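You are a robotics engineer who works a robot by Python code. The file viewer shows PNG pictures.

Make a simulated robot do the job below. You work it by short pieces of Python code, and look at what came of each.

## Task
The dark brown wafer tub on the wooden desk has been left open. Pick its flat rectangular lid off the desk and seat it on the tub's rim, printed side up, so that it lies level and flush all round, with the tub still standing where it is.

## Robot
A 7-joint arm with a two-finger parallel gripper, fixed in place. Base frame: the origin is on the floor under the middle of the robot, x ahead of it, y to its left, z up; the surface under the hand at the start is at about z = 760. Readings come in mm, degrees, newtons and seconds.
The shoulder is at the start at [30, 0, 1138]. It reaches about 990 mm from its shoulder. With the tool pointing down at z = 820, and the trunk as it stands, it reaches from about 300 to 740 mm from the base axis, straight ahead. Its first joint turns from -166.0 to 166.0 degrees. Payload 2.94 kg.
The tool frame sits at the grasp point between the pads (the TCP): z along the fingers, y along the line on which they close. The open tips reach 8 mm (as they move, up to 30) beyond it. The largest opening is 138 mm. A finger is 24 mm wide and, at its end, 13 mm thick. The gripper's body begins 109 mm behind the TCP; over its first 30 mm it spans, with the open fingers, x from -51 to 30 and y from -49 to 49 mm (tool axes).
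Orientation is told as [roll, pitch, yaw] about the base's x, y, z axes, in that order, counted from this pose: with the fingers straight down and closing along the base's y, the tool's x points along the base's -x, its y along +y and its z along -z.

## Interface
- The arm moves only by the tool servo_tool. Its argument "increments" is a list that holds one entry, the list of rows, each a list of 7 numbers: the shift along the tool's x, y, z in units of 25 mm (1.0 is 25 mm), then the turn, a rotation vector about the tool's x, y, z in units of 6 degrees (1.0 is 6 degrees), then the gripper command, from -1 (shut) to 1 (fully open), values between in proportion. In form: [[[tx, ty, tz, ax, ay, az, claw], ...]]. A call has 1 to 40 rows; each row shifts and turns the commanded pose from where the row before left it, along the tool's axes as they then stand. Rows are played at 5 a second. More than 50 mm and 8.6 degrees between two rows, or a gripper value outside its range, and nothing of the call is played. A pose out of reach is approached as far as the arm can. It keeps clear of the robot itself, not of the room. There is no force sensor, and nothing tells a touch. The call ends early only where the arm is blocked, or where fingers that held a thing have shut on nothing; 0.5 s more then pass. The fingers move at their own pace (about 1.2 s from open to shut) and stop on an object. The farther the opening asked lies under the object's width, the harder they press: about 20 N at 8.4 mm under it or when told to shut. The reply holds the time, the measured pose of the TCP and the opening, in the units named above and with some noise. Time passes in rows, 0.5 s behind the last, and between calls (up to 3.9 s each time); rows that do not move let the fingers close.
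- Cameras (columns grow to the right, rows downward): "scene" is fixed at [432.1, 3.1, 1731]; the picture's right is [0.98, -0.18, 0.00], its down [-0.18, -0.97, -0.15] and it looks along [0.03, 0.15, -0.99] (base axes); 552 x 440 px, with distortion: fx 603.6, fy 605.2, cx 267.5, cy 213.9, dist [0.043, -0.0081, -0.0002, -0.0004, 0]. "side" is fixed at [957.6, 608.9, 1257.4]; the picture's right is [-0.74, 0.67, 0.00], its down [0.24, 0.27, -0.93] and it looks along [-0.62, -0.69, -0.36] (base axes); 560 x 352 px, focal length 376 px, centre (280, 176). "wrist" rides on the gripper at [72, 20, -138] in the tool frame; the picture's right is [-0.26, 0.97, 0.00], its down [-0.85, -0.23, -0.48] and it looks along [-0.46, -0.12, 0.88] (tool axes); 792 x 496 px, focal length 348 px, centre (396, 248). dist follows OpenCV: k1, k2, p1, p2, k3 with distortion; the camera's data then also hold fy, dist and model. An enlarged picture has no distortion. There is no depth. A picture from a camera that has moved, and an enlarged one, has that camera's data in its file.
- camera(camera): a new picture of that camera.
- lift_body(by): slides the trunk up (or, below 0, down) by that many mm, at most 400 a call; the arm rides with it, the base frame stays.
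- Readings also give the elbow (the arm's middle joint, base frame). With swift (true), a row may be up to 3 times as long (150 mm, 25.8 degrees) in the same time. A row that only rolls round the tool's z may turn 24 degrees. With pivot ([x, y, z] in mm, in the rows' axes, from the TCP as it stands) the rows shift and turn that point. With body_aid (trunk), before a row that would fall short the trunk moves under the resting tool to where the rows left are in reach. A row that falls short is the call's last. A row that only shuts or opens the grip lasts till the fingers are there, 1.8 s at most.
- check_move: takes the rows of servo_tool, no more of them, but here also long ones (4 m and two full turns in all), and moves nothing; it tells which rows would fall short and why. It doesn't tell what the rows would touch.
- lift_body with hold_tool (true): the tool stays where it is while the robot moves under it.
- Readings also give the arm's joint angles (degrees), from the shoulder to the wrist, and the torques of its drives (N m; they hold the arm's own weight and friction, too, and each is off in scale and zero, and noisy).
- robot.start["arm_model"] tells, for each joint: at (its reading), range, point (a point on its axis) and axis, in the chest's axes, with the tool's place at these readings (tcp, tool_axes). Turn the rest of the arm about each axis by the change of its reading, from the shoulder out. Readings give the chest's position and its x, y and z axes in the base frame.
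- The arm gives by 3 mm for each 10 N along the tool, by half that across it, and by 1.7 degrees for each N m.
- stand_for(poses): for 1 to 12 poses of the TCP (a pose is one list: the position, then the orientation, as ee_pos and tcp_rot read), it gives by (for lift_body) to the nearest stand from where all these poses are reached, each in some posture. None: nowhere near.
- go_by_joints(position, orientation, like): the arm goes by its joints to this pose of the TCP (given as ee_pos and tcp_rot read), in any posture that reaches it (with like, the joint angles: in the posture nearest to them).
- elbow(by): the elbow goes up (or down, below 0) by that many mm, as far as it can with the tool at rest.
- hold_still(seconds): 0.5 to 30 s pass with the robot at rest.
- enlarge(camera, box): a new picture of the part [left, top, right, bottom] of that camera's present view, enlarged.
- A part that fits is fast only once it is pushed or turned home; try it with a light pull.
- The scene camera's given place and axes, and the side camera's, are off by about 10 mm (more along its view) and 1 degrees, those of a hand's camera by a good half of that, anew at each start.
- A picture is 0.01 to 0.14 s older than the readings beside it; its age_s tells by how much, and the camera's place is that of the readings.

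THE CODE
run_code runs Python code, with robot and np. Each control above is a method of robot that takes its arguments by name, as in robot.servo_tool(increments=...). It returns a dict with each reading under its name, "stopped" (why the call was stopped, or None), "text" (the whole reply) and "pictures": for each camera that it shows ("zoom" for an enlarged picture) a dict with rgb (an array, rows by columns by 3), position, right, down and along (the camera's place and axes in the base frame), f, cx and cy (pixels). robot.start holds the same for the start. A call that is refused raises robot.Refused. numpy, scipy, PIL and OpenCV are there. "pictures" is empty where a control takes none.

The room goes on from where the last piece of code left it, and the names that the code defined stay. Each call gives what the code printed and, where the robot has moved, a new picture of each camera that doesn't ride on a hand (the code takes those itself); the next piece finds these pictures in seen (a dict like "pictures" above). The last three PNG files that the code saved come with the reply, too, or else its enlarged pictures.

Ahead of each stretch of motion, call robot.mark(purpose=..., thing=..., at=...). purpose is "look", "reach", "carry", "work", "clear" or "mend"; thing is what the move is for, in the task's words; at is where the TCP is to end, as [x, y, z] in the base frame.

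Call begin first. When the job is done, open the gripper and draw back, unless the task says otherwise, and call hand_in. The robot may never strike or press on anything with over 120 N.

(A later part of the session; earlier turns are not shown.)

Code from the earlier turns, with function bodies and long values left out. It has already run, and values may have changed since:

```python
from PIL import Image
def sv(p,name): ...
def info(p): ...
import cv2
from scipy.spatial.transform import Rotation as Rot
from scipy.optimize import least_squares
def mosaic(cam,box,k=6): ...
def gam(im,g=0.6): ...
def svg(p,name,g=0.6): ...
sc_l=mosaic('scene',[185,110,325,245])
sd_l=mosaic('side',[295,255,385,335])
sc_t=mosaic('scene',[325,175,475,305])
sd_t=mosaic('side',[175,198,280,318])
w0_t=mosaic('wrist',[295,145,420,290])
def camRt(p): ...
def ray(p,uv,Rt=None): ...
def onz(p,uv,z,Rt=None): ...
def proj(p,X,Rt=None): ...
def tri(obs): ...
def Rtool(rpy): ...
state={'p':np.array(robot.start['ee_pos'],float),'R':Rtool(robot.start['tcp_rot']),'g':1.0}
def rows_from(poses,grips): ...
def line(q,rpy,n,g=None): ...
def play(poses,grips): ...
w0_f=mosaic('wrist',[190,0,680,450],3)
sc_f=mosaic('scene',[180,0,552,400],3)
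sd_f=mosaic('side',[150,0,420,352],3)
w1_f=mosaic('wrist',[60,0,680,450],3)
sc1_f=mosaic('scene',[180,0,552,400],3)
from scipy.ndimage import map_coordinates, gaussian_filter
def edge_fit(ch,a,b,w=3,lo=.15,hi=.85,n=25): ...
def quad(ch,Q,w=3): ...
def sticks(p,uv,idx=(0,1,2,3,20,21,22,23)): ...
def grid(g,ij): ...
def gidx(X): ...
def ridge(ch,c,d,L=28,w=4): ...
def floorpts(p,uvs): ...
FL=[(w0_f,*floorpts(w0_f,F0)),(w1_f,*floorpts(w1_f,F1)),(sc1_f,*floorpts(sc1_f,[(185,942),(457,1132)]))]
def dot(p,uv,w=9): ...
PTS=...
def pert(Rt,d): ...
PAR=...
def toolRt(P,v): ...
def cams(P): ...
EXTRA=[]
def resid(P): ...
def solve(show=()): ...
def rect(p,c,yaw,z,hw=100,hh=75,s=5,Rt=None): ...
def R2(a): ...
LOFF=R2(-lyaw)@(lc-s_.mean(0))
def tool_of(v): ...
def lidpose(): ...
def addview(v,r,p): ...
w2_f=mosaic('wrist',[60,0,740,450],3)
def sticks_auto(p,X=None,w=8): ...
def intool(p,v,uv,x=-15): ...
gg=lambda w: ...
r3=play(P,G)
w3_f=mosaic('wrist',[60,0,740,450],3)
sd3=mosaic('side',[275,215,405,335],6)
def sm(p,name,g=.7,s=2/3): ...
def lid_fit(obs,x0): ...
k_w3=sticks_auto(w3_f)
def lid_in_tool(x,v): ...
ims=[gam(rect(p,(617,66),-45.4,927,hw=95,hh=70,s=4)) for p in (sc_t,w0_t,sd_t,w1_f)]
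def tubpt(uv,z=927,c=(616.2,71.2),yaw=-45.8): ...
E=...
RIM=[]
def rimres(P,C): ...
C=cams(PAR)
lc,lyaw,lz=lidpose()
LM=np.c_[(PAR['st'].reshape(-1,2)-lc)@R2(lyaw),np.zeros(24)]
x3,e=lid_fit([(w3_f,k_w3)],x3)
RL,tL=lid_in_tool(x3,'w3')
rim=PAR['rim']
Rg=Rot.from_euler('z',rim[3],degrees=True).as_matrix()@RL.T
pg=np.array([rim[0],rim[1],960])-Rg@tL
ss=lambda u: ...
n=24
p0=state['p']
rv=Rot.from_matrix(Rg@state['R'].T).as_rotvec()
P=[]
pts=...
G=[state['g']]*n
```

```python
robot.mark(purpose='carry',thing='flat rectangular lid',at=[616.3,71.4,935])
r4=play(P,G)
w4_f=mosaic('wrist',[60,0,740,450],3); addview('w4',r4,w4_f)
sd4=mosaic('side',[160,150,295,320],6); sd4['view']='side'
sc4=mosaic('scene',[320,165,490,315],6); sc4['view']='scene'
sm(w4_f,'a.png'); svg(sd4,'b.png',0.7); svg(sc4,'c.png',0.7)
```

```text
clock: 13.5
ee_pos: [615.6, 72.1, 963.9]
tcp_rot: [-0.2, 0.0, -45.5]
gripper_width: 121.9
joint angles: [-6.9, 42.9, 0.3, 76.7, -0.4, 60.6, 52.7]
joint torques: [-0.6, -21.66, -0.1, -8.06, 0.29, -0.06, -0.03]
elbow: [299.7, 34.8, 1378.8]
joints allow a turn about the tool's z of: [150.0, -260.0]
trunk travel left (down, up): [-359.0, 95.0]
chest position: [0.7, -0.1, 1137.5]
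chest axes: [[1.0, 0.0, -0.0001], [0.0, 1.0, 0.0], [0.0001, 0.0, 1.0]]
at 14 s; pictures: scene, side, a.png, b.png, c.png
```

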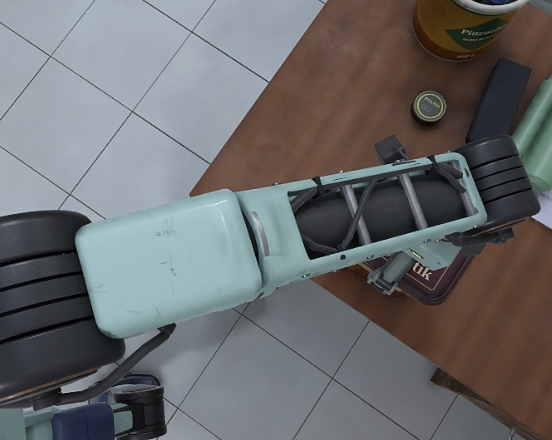

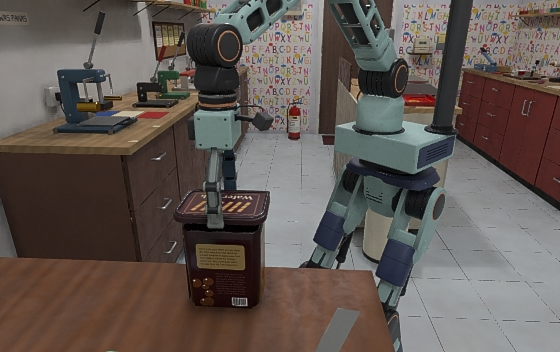

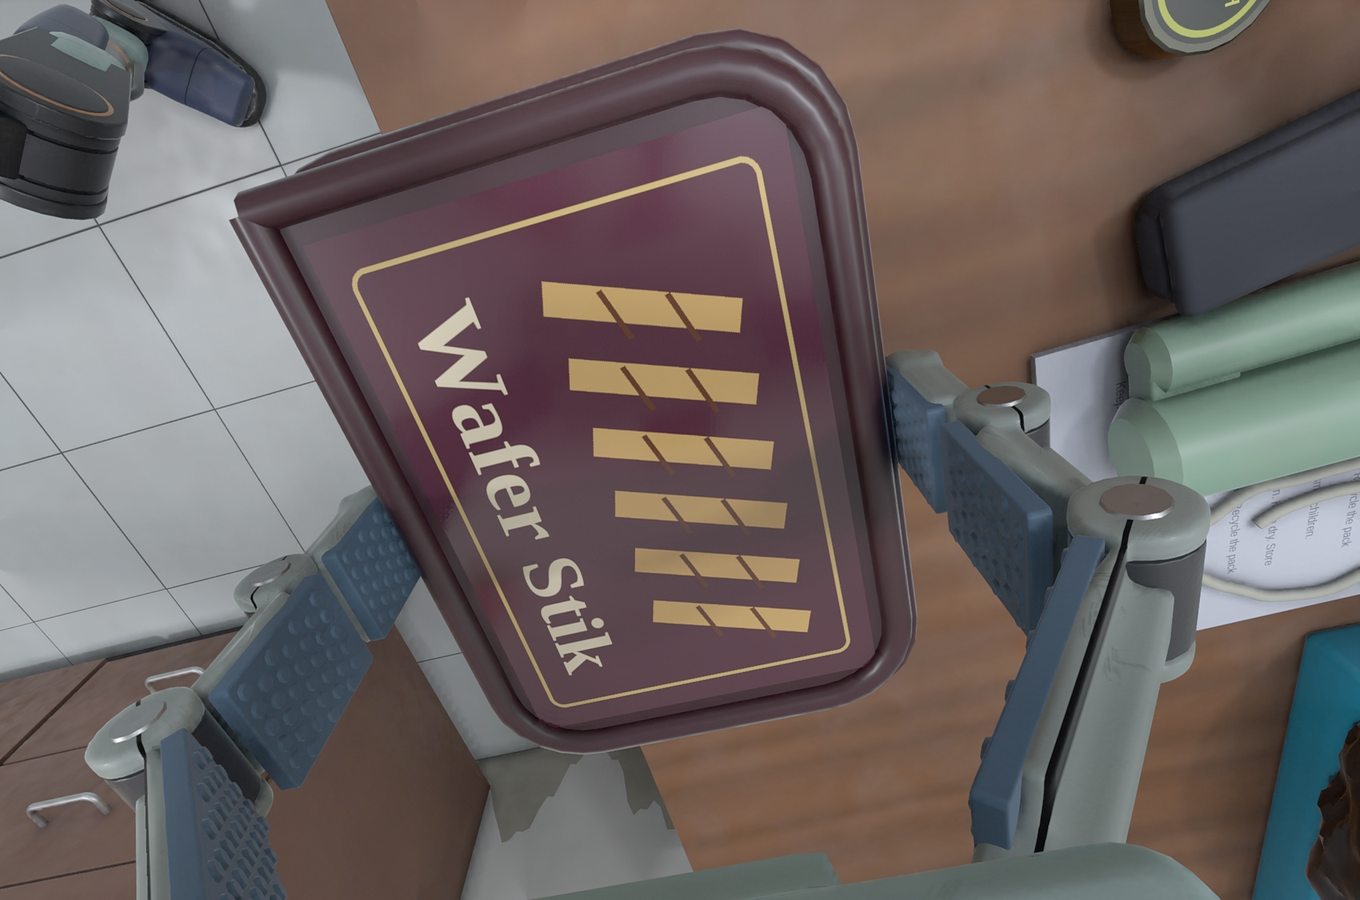

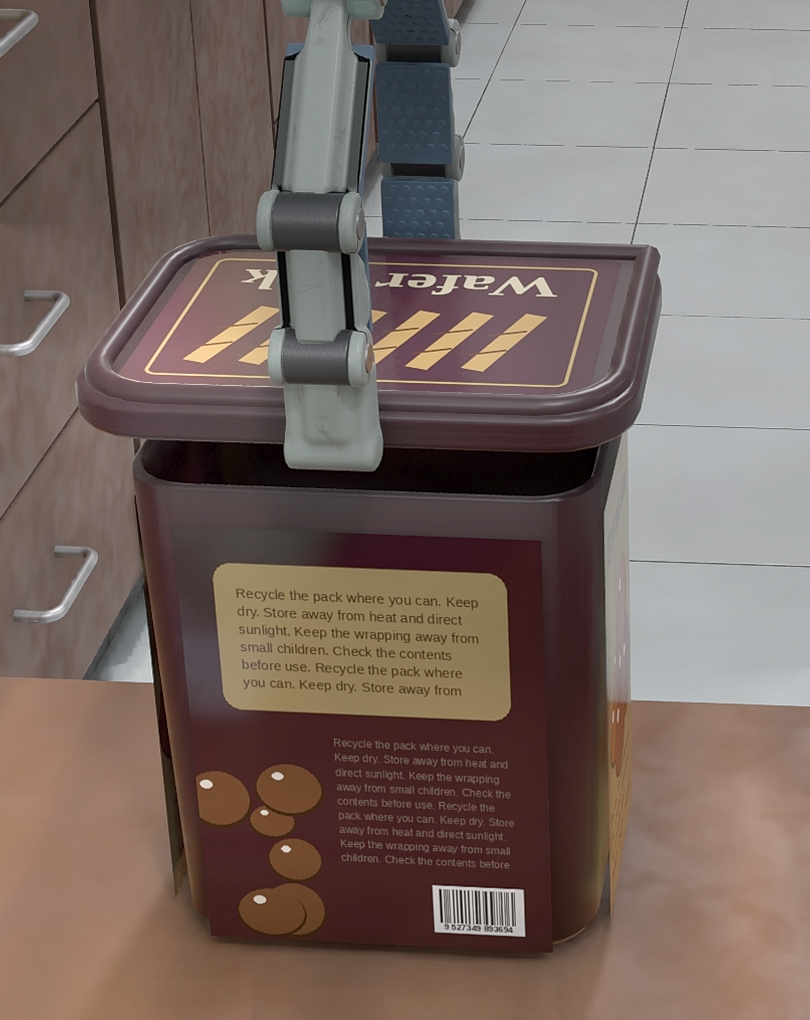

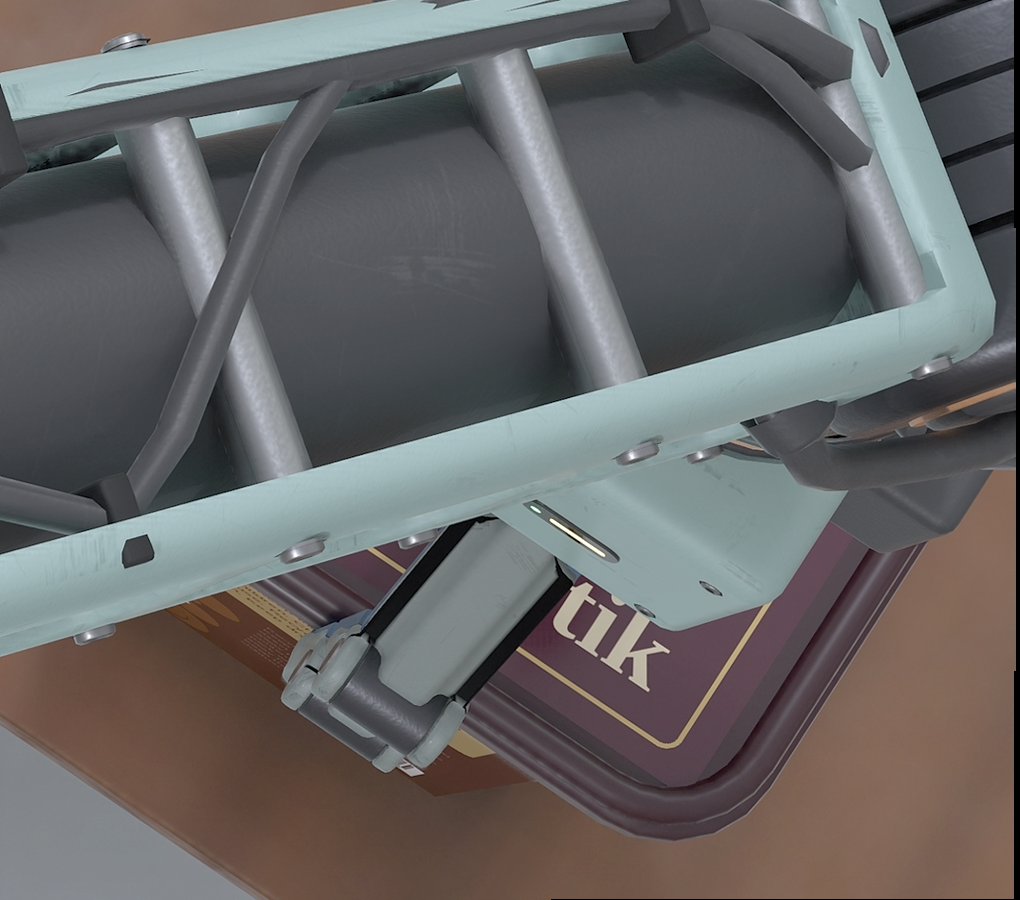

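```python
def RX(x): return Rot.from_euler('xyz',x[3:],degrees=True).as_matrix()
def lid_from_tool(v):
    R,t=toolRt(PAR,v); return np.r_[t+R@tL,Rot.from_matrix(R@RL).as_euler('xyz',degrees=True)]
x4=lid_from_tool('w4'); X4=LM@RX(x4).T+x4[:3]
k_w4=sticks_auto(w4_f,X4); print('slip px',np.abs(k_w4-k_w3).max())
def sticks_some(p,X,ids=(0,1,5),w=4):
    q=proj(p,X,cams(PAR)[p['view']]); ch=gaussian_filter(p['rgb'][...,1].astype(float),.6)
    idx=np.concatenate([np.arange(4*i,4*i+4) for i in ids]); k=np.vstack([quad(ch,quad(ch,q[4*i:4*i+4],w),3) for i in ids]); print('shift',(k-q[idx]).mean(0),(k-q[idx]).std(0)); return idx,k
i4,k_sd4=sticks_some(sd4,X4)
FL.append((w4_f,*floorpts(w4_f,np.array([(98,225),(216,408),(62,452),(166,589)])*1.5+.25)))
PTS['paper'].append((w4_f,(1034*1.5,357*1.5)))
# patch match of the visible print in the scene picture
A=rect(sc_l,lc,lyaw,lz,s=6).astype(np.float32).mean(2); B=rect(sc4,x4[:2],x4[5],x4[2],s=6).astype(np.float32).mean(2)
u0,u1,v0,v1=600+36*6,600+64*6,450+24*6,450+45*6
m=cv2.matchTemplate(B[v0-20:v1+20,u0-20:u1+20],A[v0:v1,u0:u1],cv2.TM_CCOEFF_NORMED); j,i=np.unravel_index(m.argmax(),m.shape); print('scene offset mm',(i-20)/6,-(j-20)/6,m.max())
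pl=np.array([50,-34.5,0]); uv_sc4=proj(sc4,np.r_[x4[:2]+R2(x4[5])@(pl[:2]+[(i-20)/6,-(j-20)/6]),x4[2]],C['scene'])[0]
PAR['lid4']=x4.copy()
def lidres(P,C):
    x=P['lid4']; s_=P['st'].reshape(6,4,2).mean(1); y=np.degrees(np.arctan2(*(s_[5]-s_[0])[::-1])); c=s_.mean(0)+R2(y)@LOFF
    X=np.c_[(P['st'].reshape(-1,2)-c)@R2(y),np.zeros(24)]@RX(x).T+x[:3]
    return {'lid4':np.r_[(proj(w4_f,X,C['w4'])-k_w4).ravel()/.8,(proj(sd4,X[i4],C['side'])-k_sd4).ravel()/.8,(proj(sc4,RX(x)@pl+x[:3],C['scene'])[0]-uv_sc4)/.5]}
EXTRA[:]=[rimres,lidres]
solve(show=('rim','mount','stz','lid4','w4')); C=cams(PAR)
print('lid - rim',PAR['lid4'][:3]-PAR['rim'][:3],PAR['lid4'][3:5],PAR['lid4'][5]-PAR['rim'][3])
```

```text
shift [-0.01 -0.05] 0.1463935084213972
slip px 0.12089776865093427
shift [-4.85  1.83] [0.23 0.21]
idx err 0.05
scene offset mm 1.1666666666666667 0.3333333333333333 0.9863797
{'prior': (0.7, 1.8), 'pose': (1.04, 2.9), 'floor': (0.61, 5.0), 'st': (0.15, 0.5), 'pts': (0.58, 2.2), 'tips': (0.47, 0.9), 'rim': (0.43, 1.3), 'lid4': (0.11, 0.3)}
mount [-1.87  7.08 -1.08 -0.34 -0.21 -0.17] +- [0.39 0.33 1.01 0.04 0.05 0.13]
stz [776.76] +- [1.01]
rim [615.2   71.86 925.19 -45.8   69.06  47.24   1.78] +- [0.45 0.41 1.06 0.15 0.1  0.09 0.29]
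w4 [ 0.26 -0.17 -0.14  0.01 -0.05  0.05] +- [0.29 0.26 0.22 0.04 0.04 0.05]
lid4 [615.81  72.01 960.32   0.24   0.01 -45.46] +- [0.37 0.41 1.   0.17 0.11 0.15]
lid - rim [ 0.61  0.14 35.14] [0.24 0.01] 0.34481339144424794
at 14 s; pictures: none, as the robot has not moved
```

```python
robot.mark(purpose='carry',thing='flat rectangular lid',at=[615.6,71.5,934])
RPY=[-0.5,0,-45.95]
P,G=line([615.6,71.5,933.5],RPY,8)
r5=play(P,G)
def look(v,r,Xg=None):
    w=mosaic('wrist',[60,0,740,450],3); addview(v,r,w)
    s=mosaic('side',[160,150,295,320],6); s['view']='side'
    x=lid_from_tool(v) if Xg is None else Xg; k=sticks_auto(w,LM@RX(x).T+x[:3],w=14)
    x,e=lid_fit([(w,k)],x); print('lid (wrist)',x,e,'minus rim',x[:3]-PAR['rim'][:3],x[5]-PAR['rim'][3]); R_,t_=lid_in_tool(x,v); print('in tool',t_,Rot.from_matrix(np.diag([-1.,1,-1])@R_).as_euler('xyz',degrees=True))
    i_,k_=sticks_some(s,LM@RX(x).T+x[:3])
    a=sd4['rgb'][700:960,180:580].mean(2); b=s['rgb'][700:960,180:580].mean(2); print('tub shift px',cv2.phaseCorrelate(a,b))
    return w,s,k,k_,x
w5_f,sd5,k_w5,k_sd5,x5=look('w5',r5)
svg(sd5,'b.png',0.7)
```

```text
clock: 15.2
ee_pos: [614.4, 70.9, 942.4]
tcp_rot: [-0.2, -0.2, -46.0]
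gripper_width: 121.9
joint angles: [-7.2, 44.7, -0.1, 77.3, -0.5, 58.3, 53.3]
joint torques: [-1.64, -13.41, 0.46, -3.34, 0.52, -0.91, 0.09]
elbow: [305.3, 33.8, 1371.0]
joints allow a turn about the tool's z of: [150.0, -260.0]
trunk travel left (down, up): [-359.0, 95.0]
chest position: [-1.8, -0.2, 1138.8]
chest axes: [[1.0, 0.0, 0.0018], [0.0, 1.0, 0.0003], [-0.0018, -0.0003, 1.0]]
shift [2.33 0.77] 2.966653216493455
lid (wrist) [614.4   70.93 939.06   0.19  -0.03 -46.01] 0.047010721376720375 minus rim [-0.8  -0.94 13.88] -0.203588744895157
in tool [0.03 0.03 3.34] [ 0.39  0.17 -0.01]
shift [-0.72  0.3 ] [0.19 0.31]
tub shift px ((-0.027258581131121673, 0.17549049564664188), 0.9730534324328449)
at 15 s; pictures: scene, side, b.png
```

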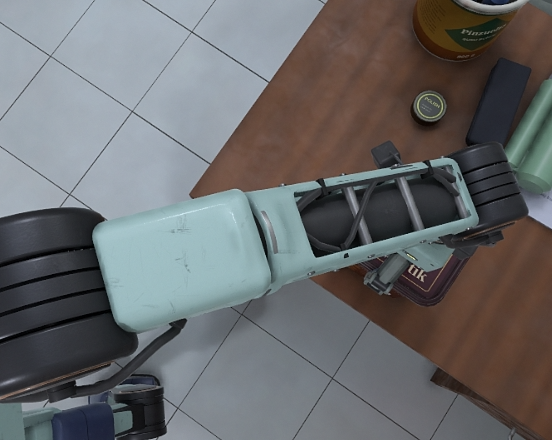

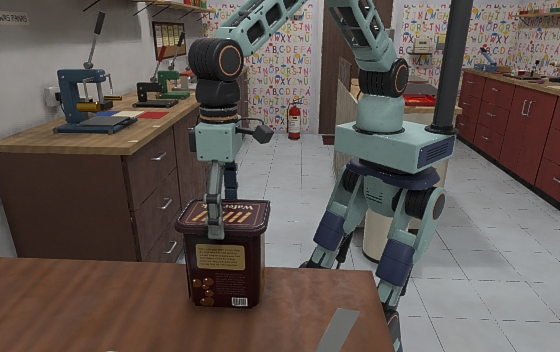

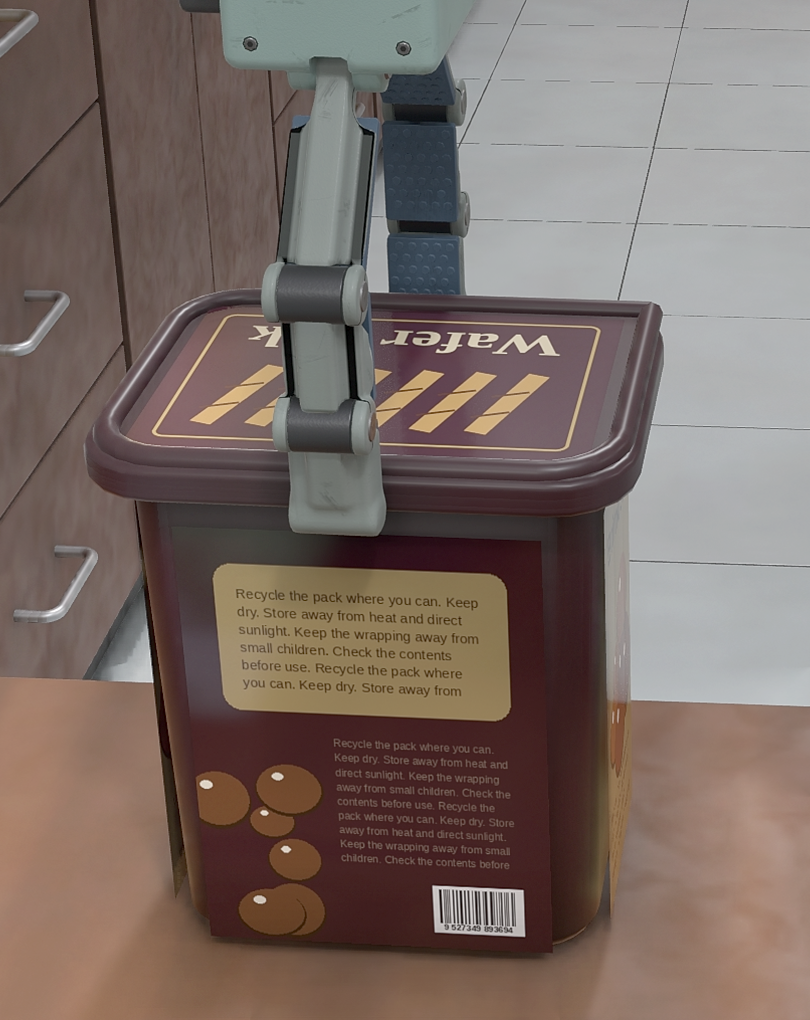

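```python
def onplane(p,x,y=61,hw=95,z0=-45,z1=15,s=10):
    u,v=np.meshgrid(-(np.arange(2*hw*s)-hw*s)/s,z1-np.arange((z1-z0)*s)/s)
    X=np.c_[u.ravel(),np.full(u.size,y),v.ravel()]@RX(x).T+x[:3]
    q=proj(p,X,C[p['view']]).astype(np.float32)
    im=gam(cv2.remap(p['rgb'],q[:,0].reshape(u.shape),q[:,1].reshape(u.shape),cv2.INTER_CUBIC),.55).copy()
    for z in range(z0+5,z1,5):
        r=int((z1-z)*s); cv2.putText(im,str(z),(2,r+4),0,.45,(255,255,0),1)
        for c in range(40,2*hw*s,200): cv2.line(im,(c,r),(c+14,r),(255,255,0),1)
    return im
lc,lyaw,lz=lidpose()
Image.fromarray(np.vstack([onplane(sd4,PAR['lid4'],s=8),onplane(sd5,x5,s=8)])).save('a.png')
Image.fromarray(onplane(sd_l,np.r_[lc,lz,0,0,lyaw-90],y=83,s=8)).save('b.png')
# desk height by plane sweep on the wood grain
def hp(im): g=im.astype(float).mean(2); return gaussian_filter(g,2)-gaussian_filter(g,10)
for c,pa,pb in (((600,260),w1_f,sd_f),((600,260),sc_f,sd_f),((680,190),w1_f,sd_f),((750,90),sc_f,sd_f)):
    zs=np.arange(750,772,.5); cc=[np.corrcoef(hp(rect(pa,c,45,z,28,28,2))[12:-12,12:-12].ravel(),hp(rect(pb,c,45,z,28,28,2))[12:-12,12:-12].ravel())[0,1] for z in zs]; print(c,zs[np.nanargmax(cc)],np.nanmax(cc))
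```

```text
(600, 260) 767.0 0.38518919094489096
(600, 260) 765.5 0.10389213529059221
(680, 190) 769.0 0.5230806023227882
(750, 90) 758.5 0.2815168049481085
at 15 s; pictures: a.png, b.png
```

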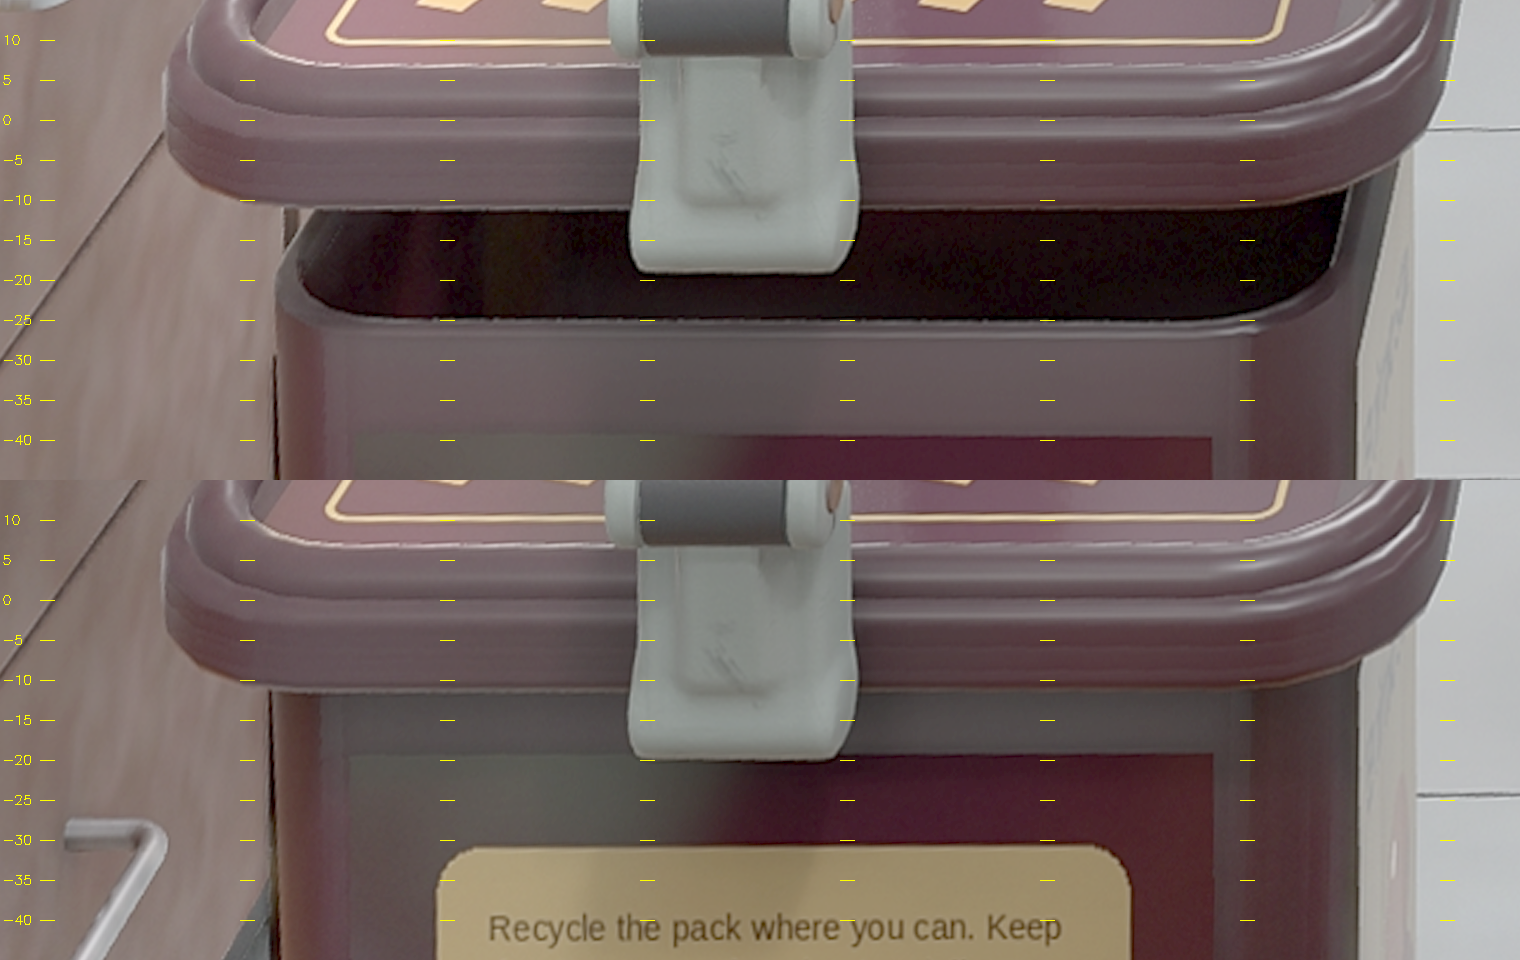

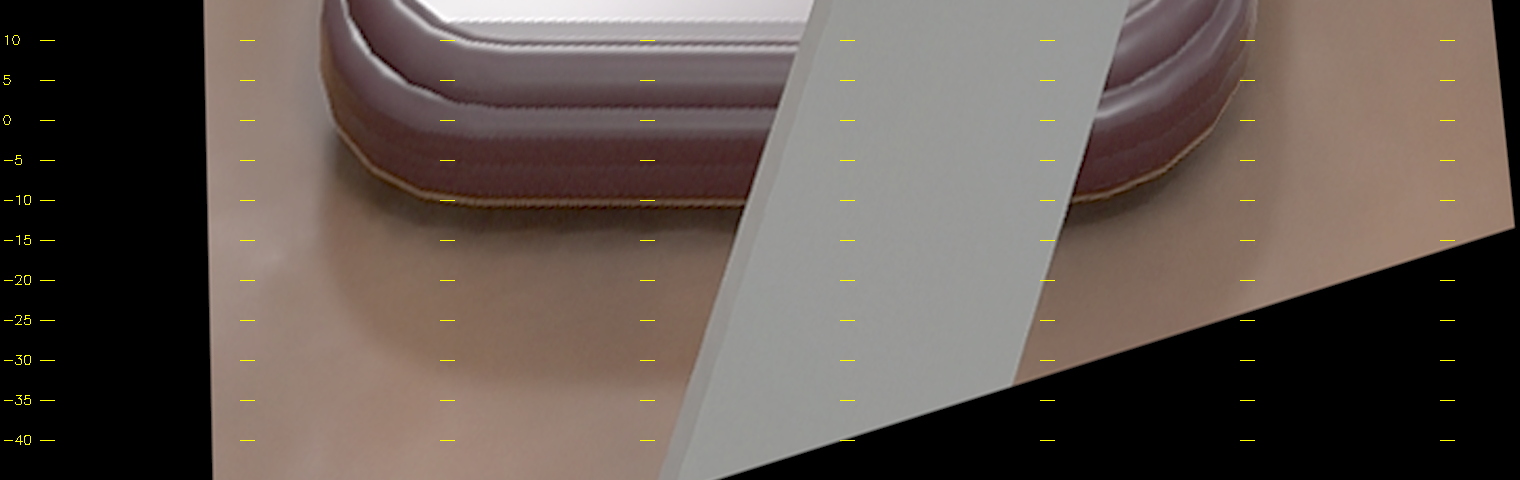

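```python
robot.mark(purpose='work',thing='flat rectangular lid',at=[615.4,71.6,941])
P,G=line([617.0,72.0,925.5],RPY,4)
r6=play(P,G)
w6_f,sd6,k_w6,k_sd6,x6=look('w6',r6,x5)
print('lid move in side px',(k_sd6-k_sd5).mean(0))
svg(sd6,'b.png',0.7)
```

```text
clock: 16.4
ee_pos: [616.6, 70.2, 935.2]
tcp_rot: [-0.2, -0.2, -46.0]
gripper_width: 121.7
joint angles: [-7.2, 45.5, -0.1, 77.3, -0.5, 57.5, 53.3]
joint torques: [-1.29, -14.46, 0.55, -4.69, 0.59, -1.5, 0.03]
elbow: [306.8, 35.9, 1365.9]
joints allow a turn about the tool's z of: [150.0, -260.0]
trunk travel left (down, up): [-359.0, 95.0]
chest position: [-1.9, -0.2, 1138.5]
chest axes: [[1.0, 0.0, 0.0019], [0.0, 1.0, 0.0004], [-0.0019, -0.0004, 1.0]]
shift [10.39 10.21] 12.514126427296787
lid (wrist) [616.3   70.62 940.02   0.15   0.04 -46.08] 0.054687278600585906 minus rim [ 1.1  -1.24 14.84] -0.27986164109058365
in tool [ 0.49  0.06 -4.82] [ 0.35  0.24 -0.08]
shift [4.34 2.45] [0.35 0.29]
tub shift px ((-0.31937341574402467, 0.8480289821212921), 0.9483526680635448)
lid move in side px [-0.94  0.91]
at 16 s; pictures: scene, side, b.png
```

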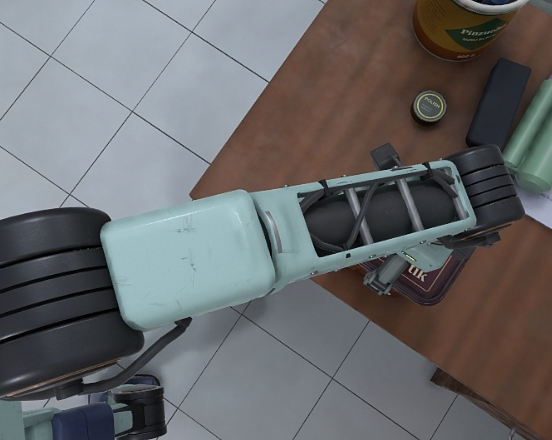

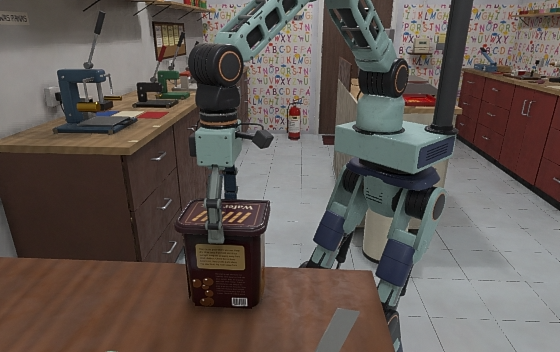

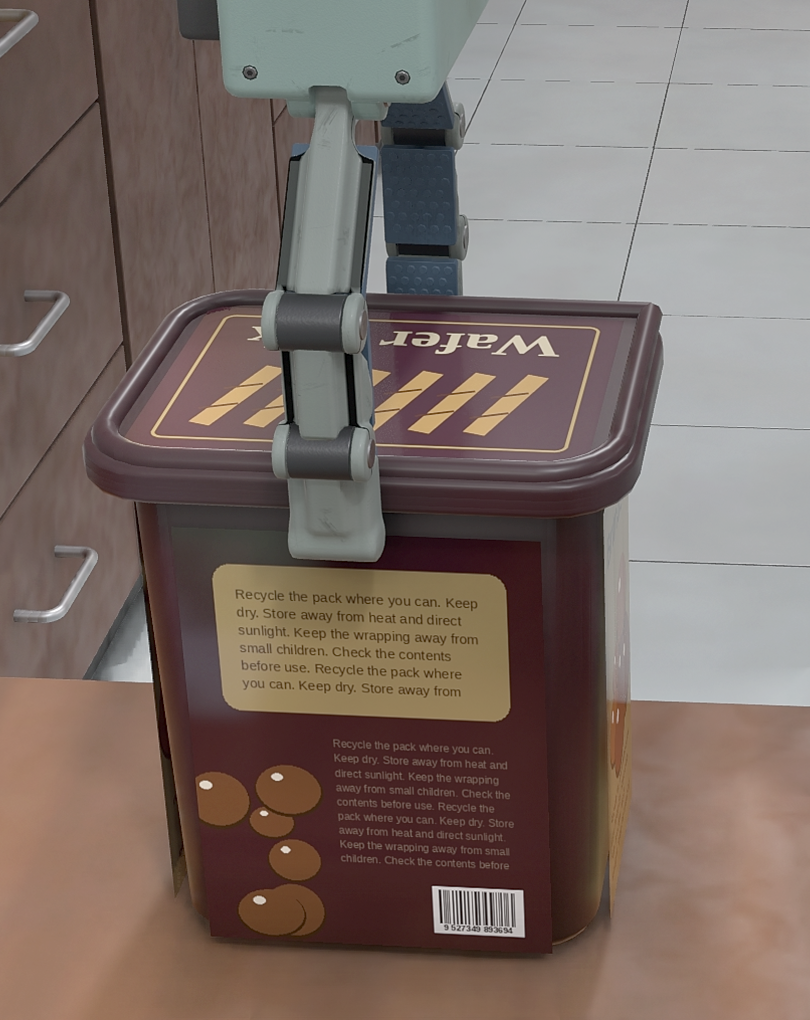

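```python
def redness(p): im=p['rgb'].astype(float); return gaussian_filter(im[...,2],.7)
def eline(p,a,b,w=5):
    L=edge_fit(redness(p),a,b,w=w,lo=0,hi=1,n=40); L=L/np.hypot(*L[:2]); return np.array([np.array(q,float)-(L[:2]@np.array(q,float)+L[2])*L[:2] for q in (a,b)])
EA=[(w1_f,(780,313),(420,710)),(w0_f,(510,232),(270,735)),(sc1_f,(240,739),(700,1049)),(sd_f,(5,788),(100,791)),(sd_f,(350,800),(440,803)),(w2_f,(450,349),(60,630))]
EB=[(w1_f,(1230,211),(1440,493)),(w0_f,(780,63),(1380,498)),(sc1_f,(440,10),(385,88)),(sd_f,(690,893),(725,1030)),(sc_l,(370,25),(60,458))]
for EE,ang in ((EA,45),(EB,135)):
    rays=[ray(p,eline(p,a,b),C[p['view']]) for p,a,b in EE]
    for rr in (0,2,4):
        def f(x):
            n=np.array([np.cos(np.radians(x[0])),np.sin(np.radians(x[0])),0]); out=[]
            for o,d in rays:
                dn=d@n; hit=o@n+(x[2]-rr-o[2])*dn/d[:,2]; cs=np.abs(d[:,2])/np.hypot(dn,d[:,2]); out+=list((hit-x[1])*cs+(rr if ang==45 else -rr))
            return out
        s=least_squares(f,[ang,0,760]); print(ang,rr,s.x,s.fun)
z=robot.enlarge(camera='side',box=[185,270,278,328])['pictures']['zoom']; Image.fromarray(gam(z['rgb'],.55)).resize((1120,704),Image.LANCZOS).save('a.png')
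Image.fromarray(onplane(sd6,np.r_[PAR['rim'][:2],780,0,0,PAR['rim'][3]],y=49,s=8)).save('b.png')
```

```text
45 0 [ 44.87 390.83 757.89] [ 0.32  0.65  0.24  0.62 -1.6  -1.2  -0.17 -0.16 -0.14 -0.17  0.58  0.76]
45 2 [ 44.88 392.75 758.85] [ 0.31  0.61  0.24  0.57 -1.46 -1.1  -0.17 -0.15 -0.11 -0.14  0.5   0.67]
45 4 [ 44.89 394.68 759.81] [ 0.3   0.57  0.23  0.52 -1.32 -0.99 -0.16 -0.14 -0.09 -0.12  0.42  0.58]
135 0 [134.91 -79.7  759.44] [ 0.05  0.11  0.05  0.   -0.09 -0.11 -0.1   0.33 -0.1  -0.15]
135 2 [134.91 -81.66 761.01] [ 0.05  0.11  0.05 -0.   -0.09 -0.1  -0.1   0.32 -0.09 -0.14]
135 4 [134.91 -83.63 762.58] [ 0.05  0.1   0.05 -0.   -0.08 -0.1  -0.11  0.32 -0.08 -0.13]
at 16 s; pictures: a.png, b.png
```

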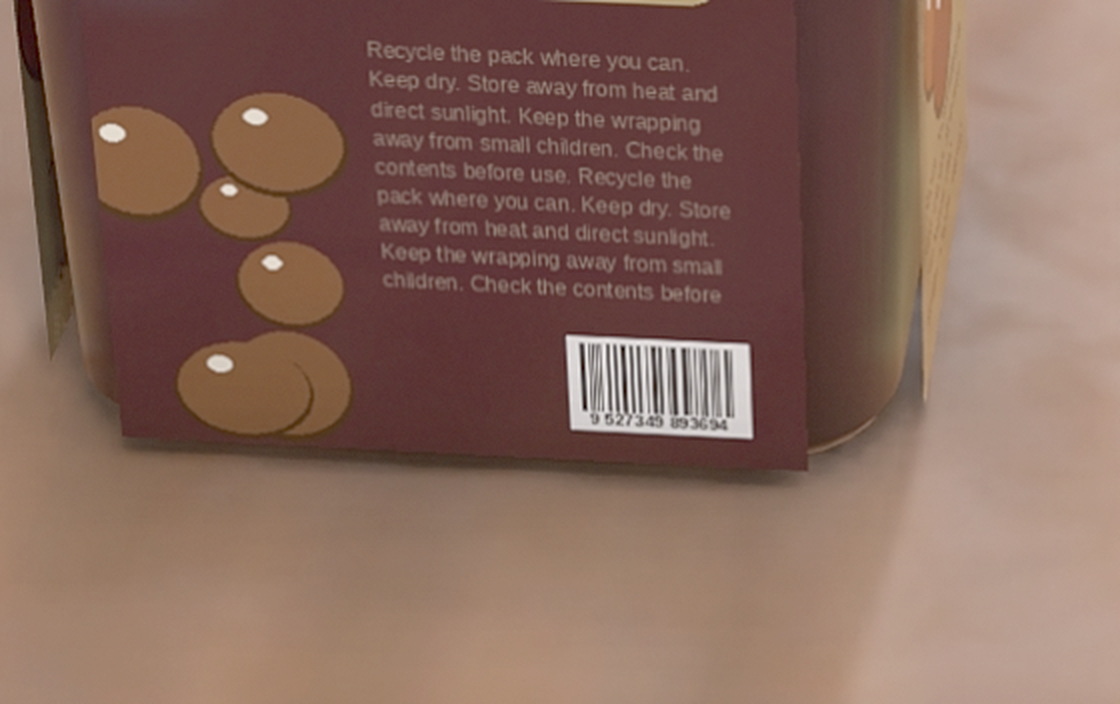

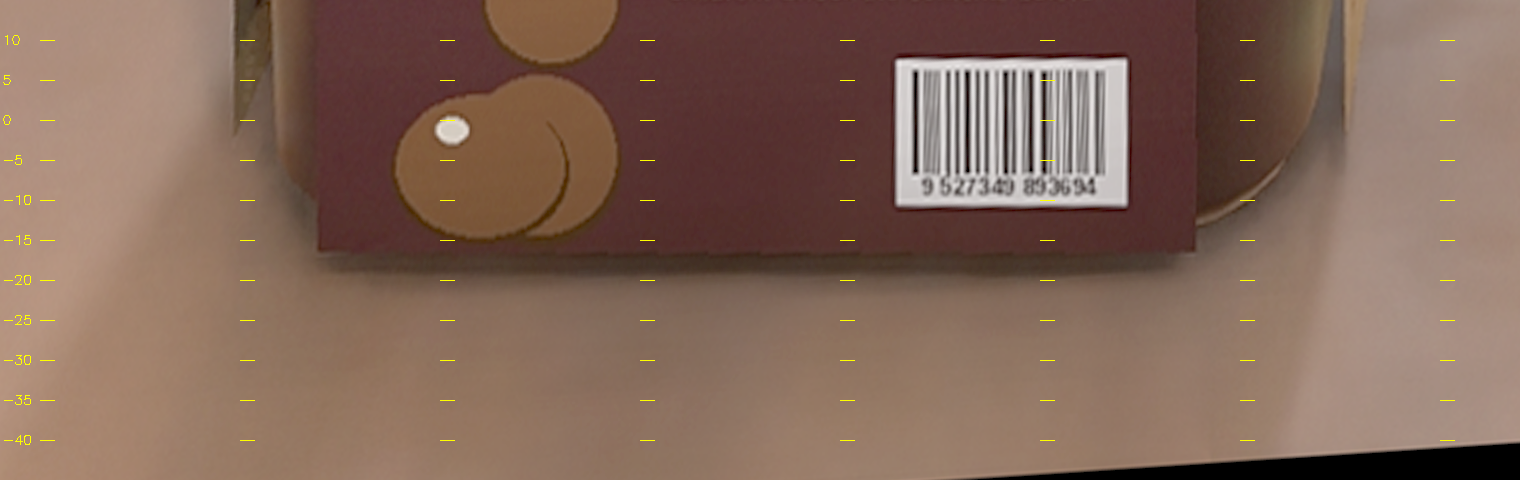

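```python
robot.mark(purpose='clear',thing='flat rectangular lid',at=[616,71.4,1060])
Q=state['R']; 
P=[(np.array([616.5,71.7,930.]),Q),(np.array([616,71.4,934.5]),Q)]+[(np.array([616,71.4,934.5]),Q)]*2
G=[gg(112),gg(122),gg(134),1.0]
P+=[(np.array([616,71.4,934.5+(1060-934.5)*ss(u)]),Q) for u in np.arange(1,10)/9]; G+=[1.0]*9
r7=play(P,G)
w7_f,sd7,k_w7,k_sd7,x7=look('w7',r7,x5)
sc7=mosaic('scene',[320,165,490,315],6); sc7['view']='scene'
i7,k7=sticks_some(sd7,LM@RX(x7).T+x7[:3],ids=range(6))
xs,e=lid_fit([(sd7,k7),(w7_f,k_w7)],x7); print('both',xs,e,xs[:3]-PAR['rim'][:3],xs[5]-PAR['rim'][3]); print('side px move',(k_sd7-k_sd6).mean(0))
B=rect(sc7,PAR['rim'][:2],PAR['rim'][3],xs[2],s=6).astype(np.float32).mean(2); A=rect(sc_l,lc,lyaw,lz,s=6).astype(np.float32).mean(2)
m=cv2.matchTemplate(B[v0-20:v1+20,u0-20:u1+20],A[v0:v1,u0:u1],cv2.TM_CCOEFF_NORMED); j,i=np.unravel_index(m.argmax(),m.shape); print('scene offset mm',(i-20)/6,-(j-20)/6,m.max())
sm(w7_f,'a.png'); svg(sd7,'b.png',0.7)
```

```text
clock: 19.2
ee_pos: [616.3, 71.0, 1061.5]
tcp_rot: [-0.4, -0.2, -45.7]
gripper_width: 138.0
joint angles: [-7.5, 37.5, -0.5, 69.4, -0.2, 73.2, 53.0]
joint torques: [-0.39, -20.28, -0.33, -8.47, 0.22, -0.08, -0.04]
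elbow: [273.4, 33.8, 1402.2]
joints allow a turn about the tool's z of: [130.0, -250.0]
trunk travel left (down, up): [-359.0, 95.0]
chest position: [-0.1, 0.0, 1136.8]
chest axes: [[1.0, 0.0, -0.0001], [0.0, 1.0, 0.0], [0.0001, 0.0, 1.0]]
shift [6.89 3.47] 7.277094277774495
lid (wrist) [616.22  71.26 940.29   0.18   0.36 -45.85] 0.13492565983357374 minus rim [ 1.02 -0.61 15.11] -0.04893404379398447
in tool [  0.66   0.97 121.2 ] [ 0.58  0.56 -0.15]
shift [2.88 2.84] [0.11 0.78]
tub shift px ((-0.37682930246086244, 0.695310335736707), 0.9296008223863653)
shift [2.89 2.66] [0.1  0.62]
both [616.13  71.28 939.47   0.04  -0.12 -45.82] 1.3633298622226557 [ 0.92 -0.59 14.29] -0.012749450501544857
side px move [0.1  0.06]
scene offset mm 0.16666666666666666 0.16666666666666666 0.42453498
at 19 s; pictures: scene, side, a.png, b.png
```

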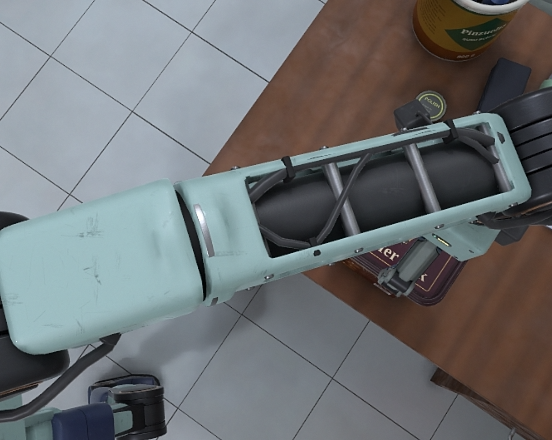

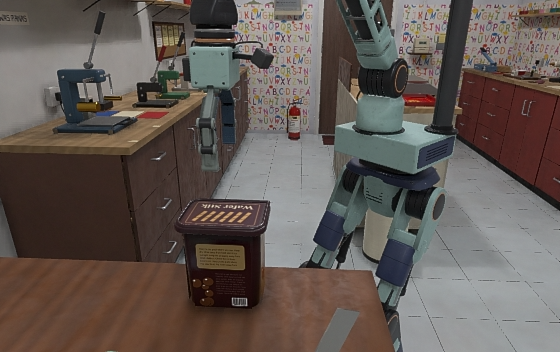

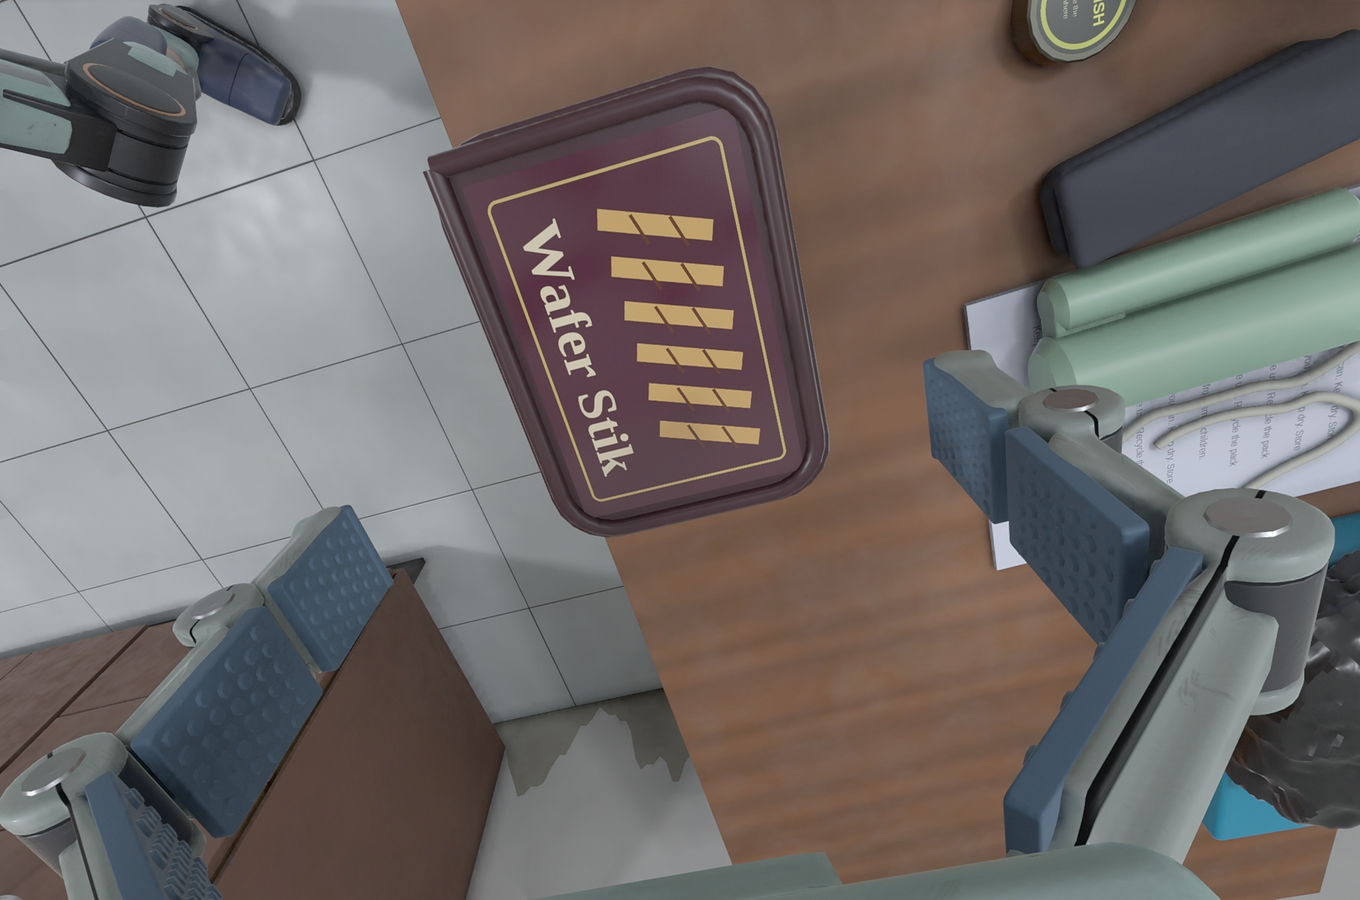

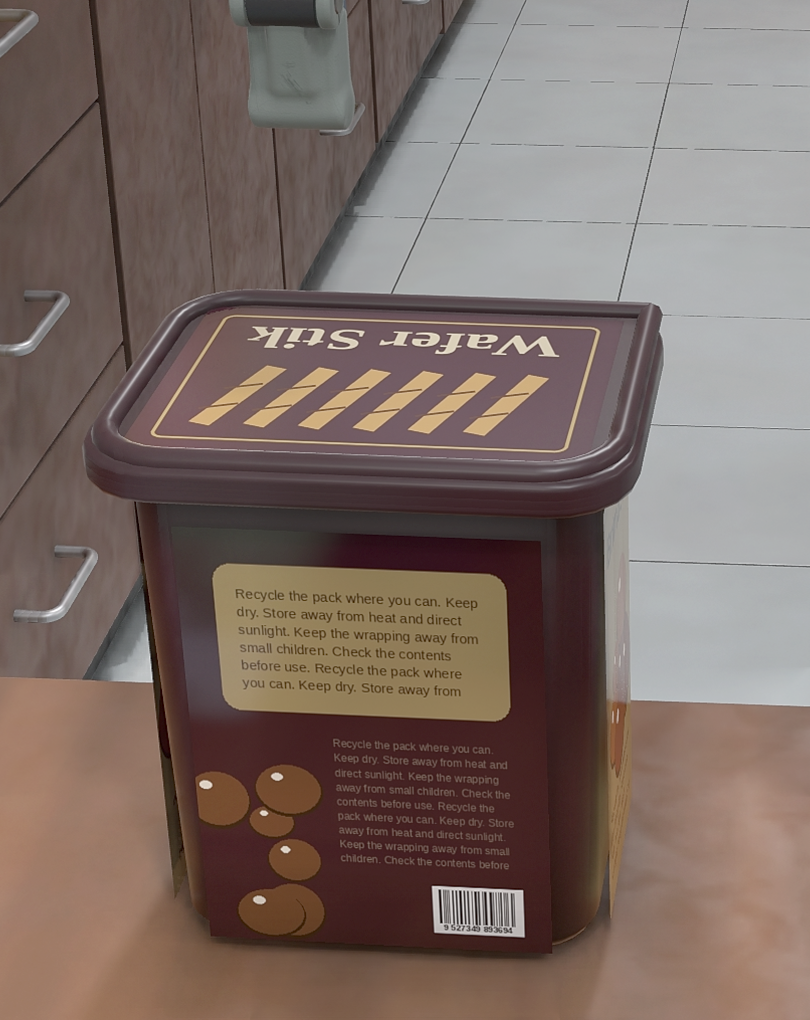

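Request:
hand_in()

```text
Handed in.
```

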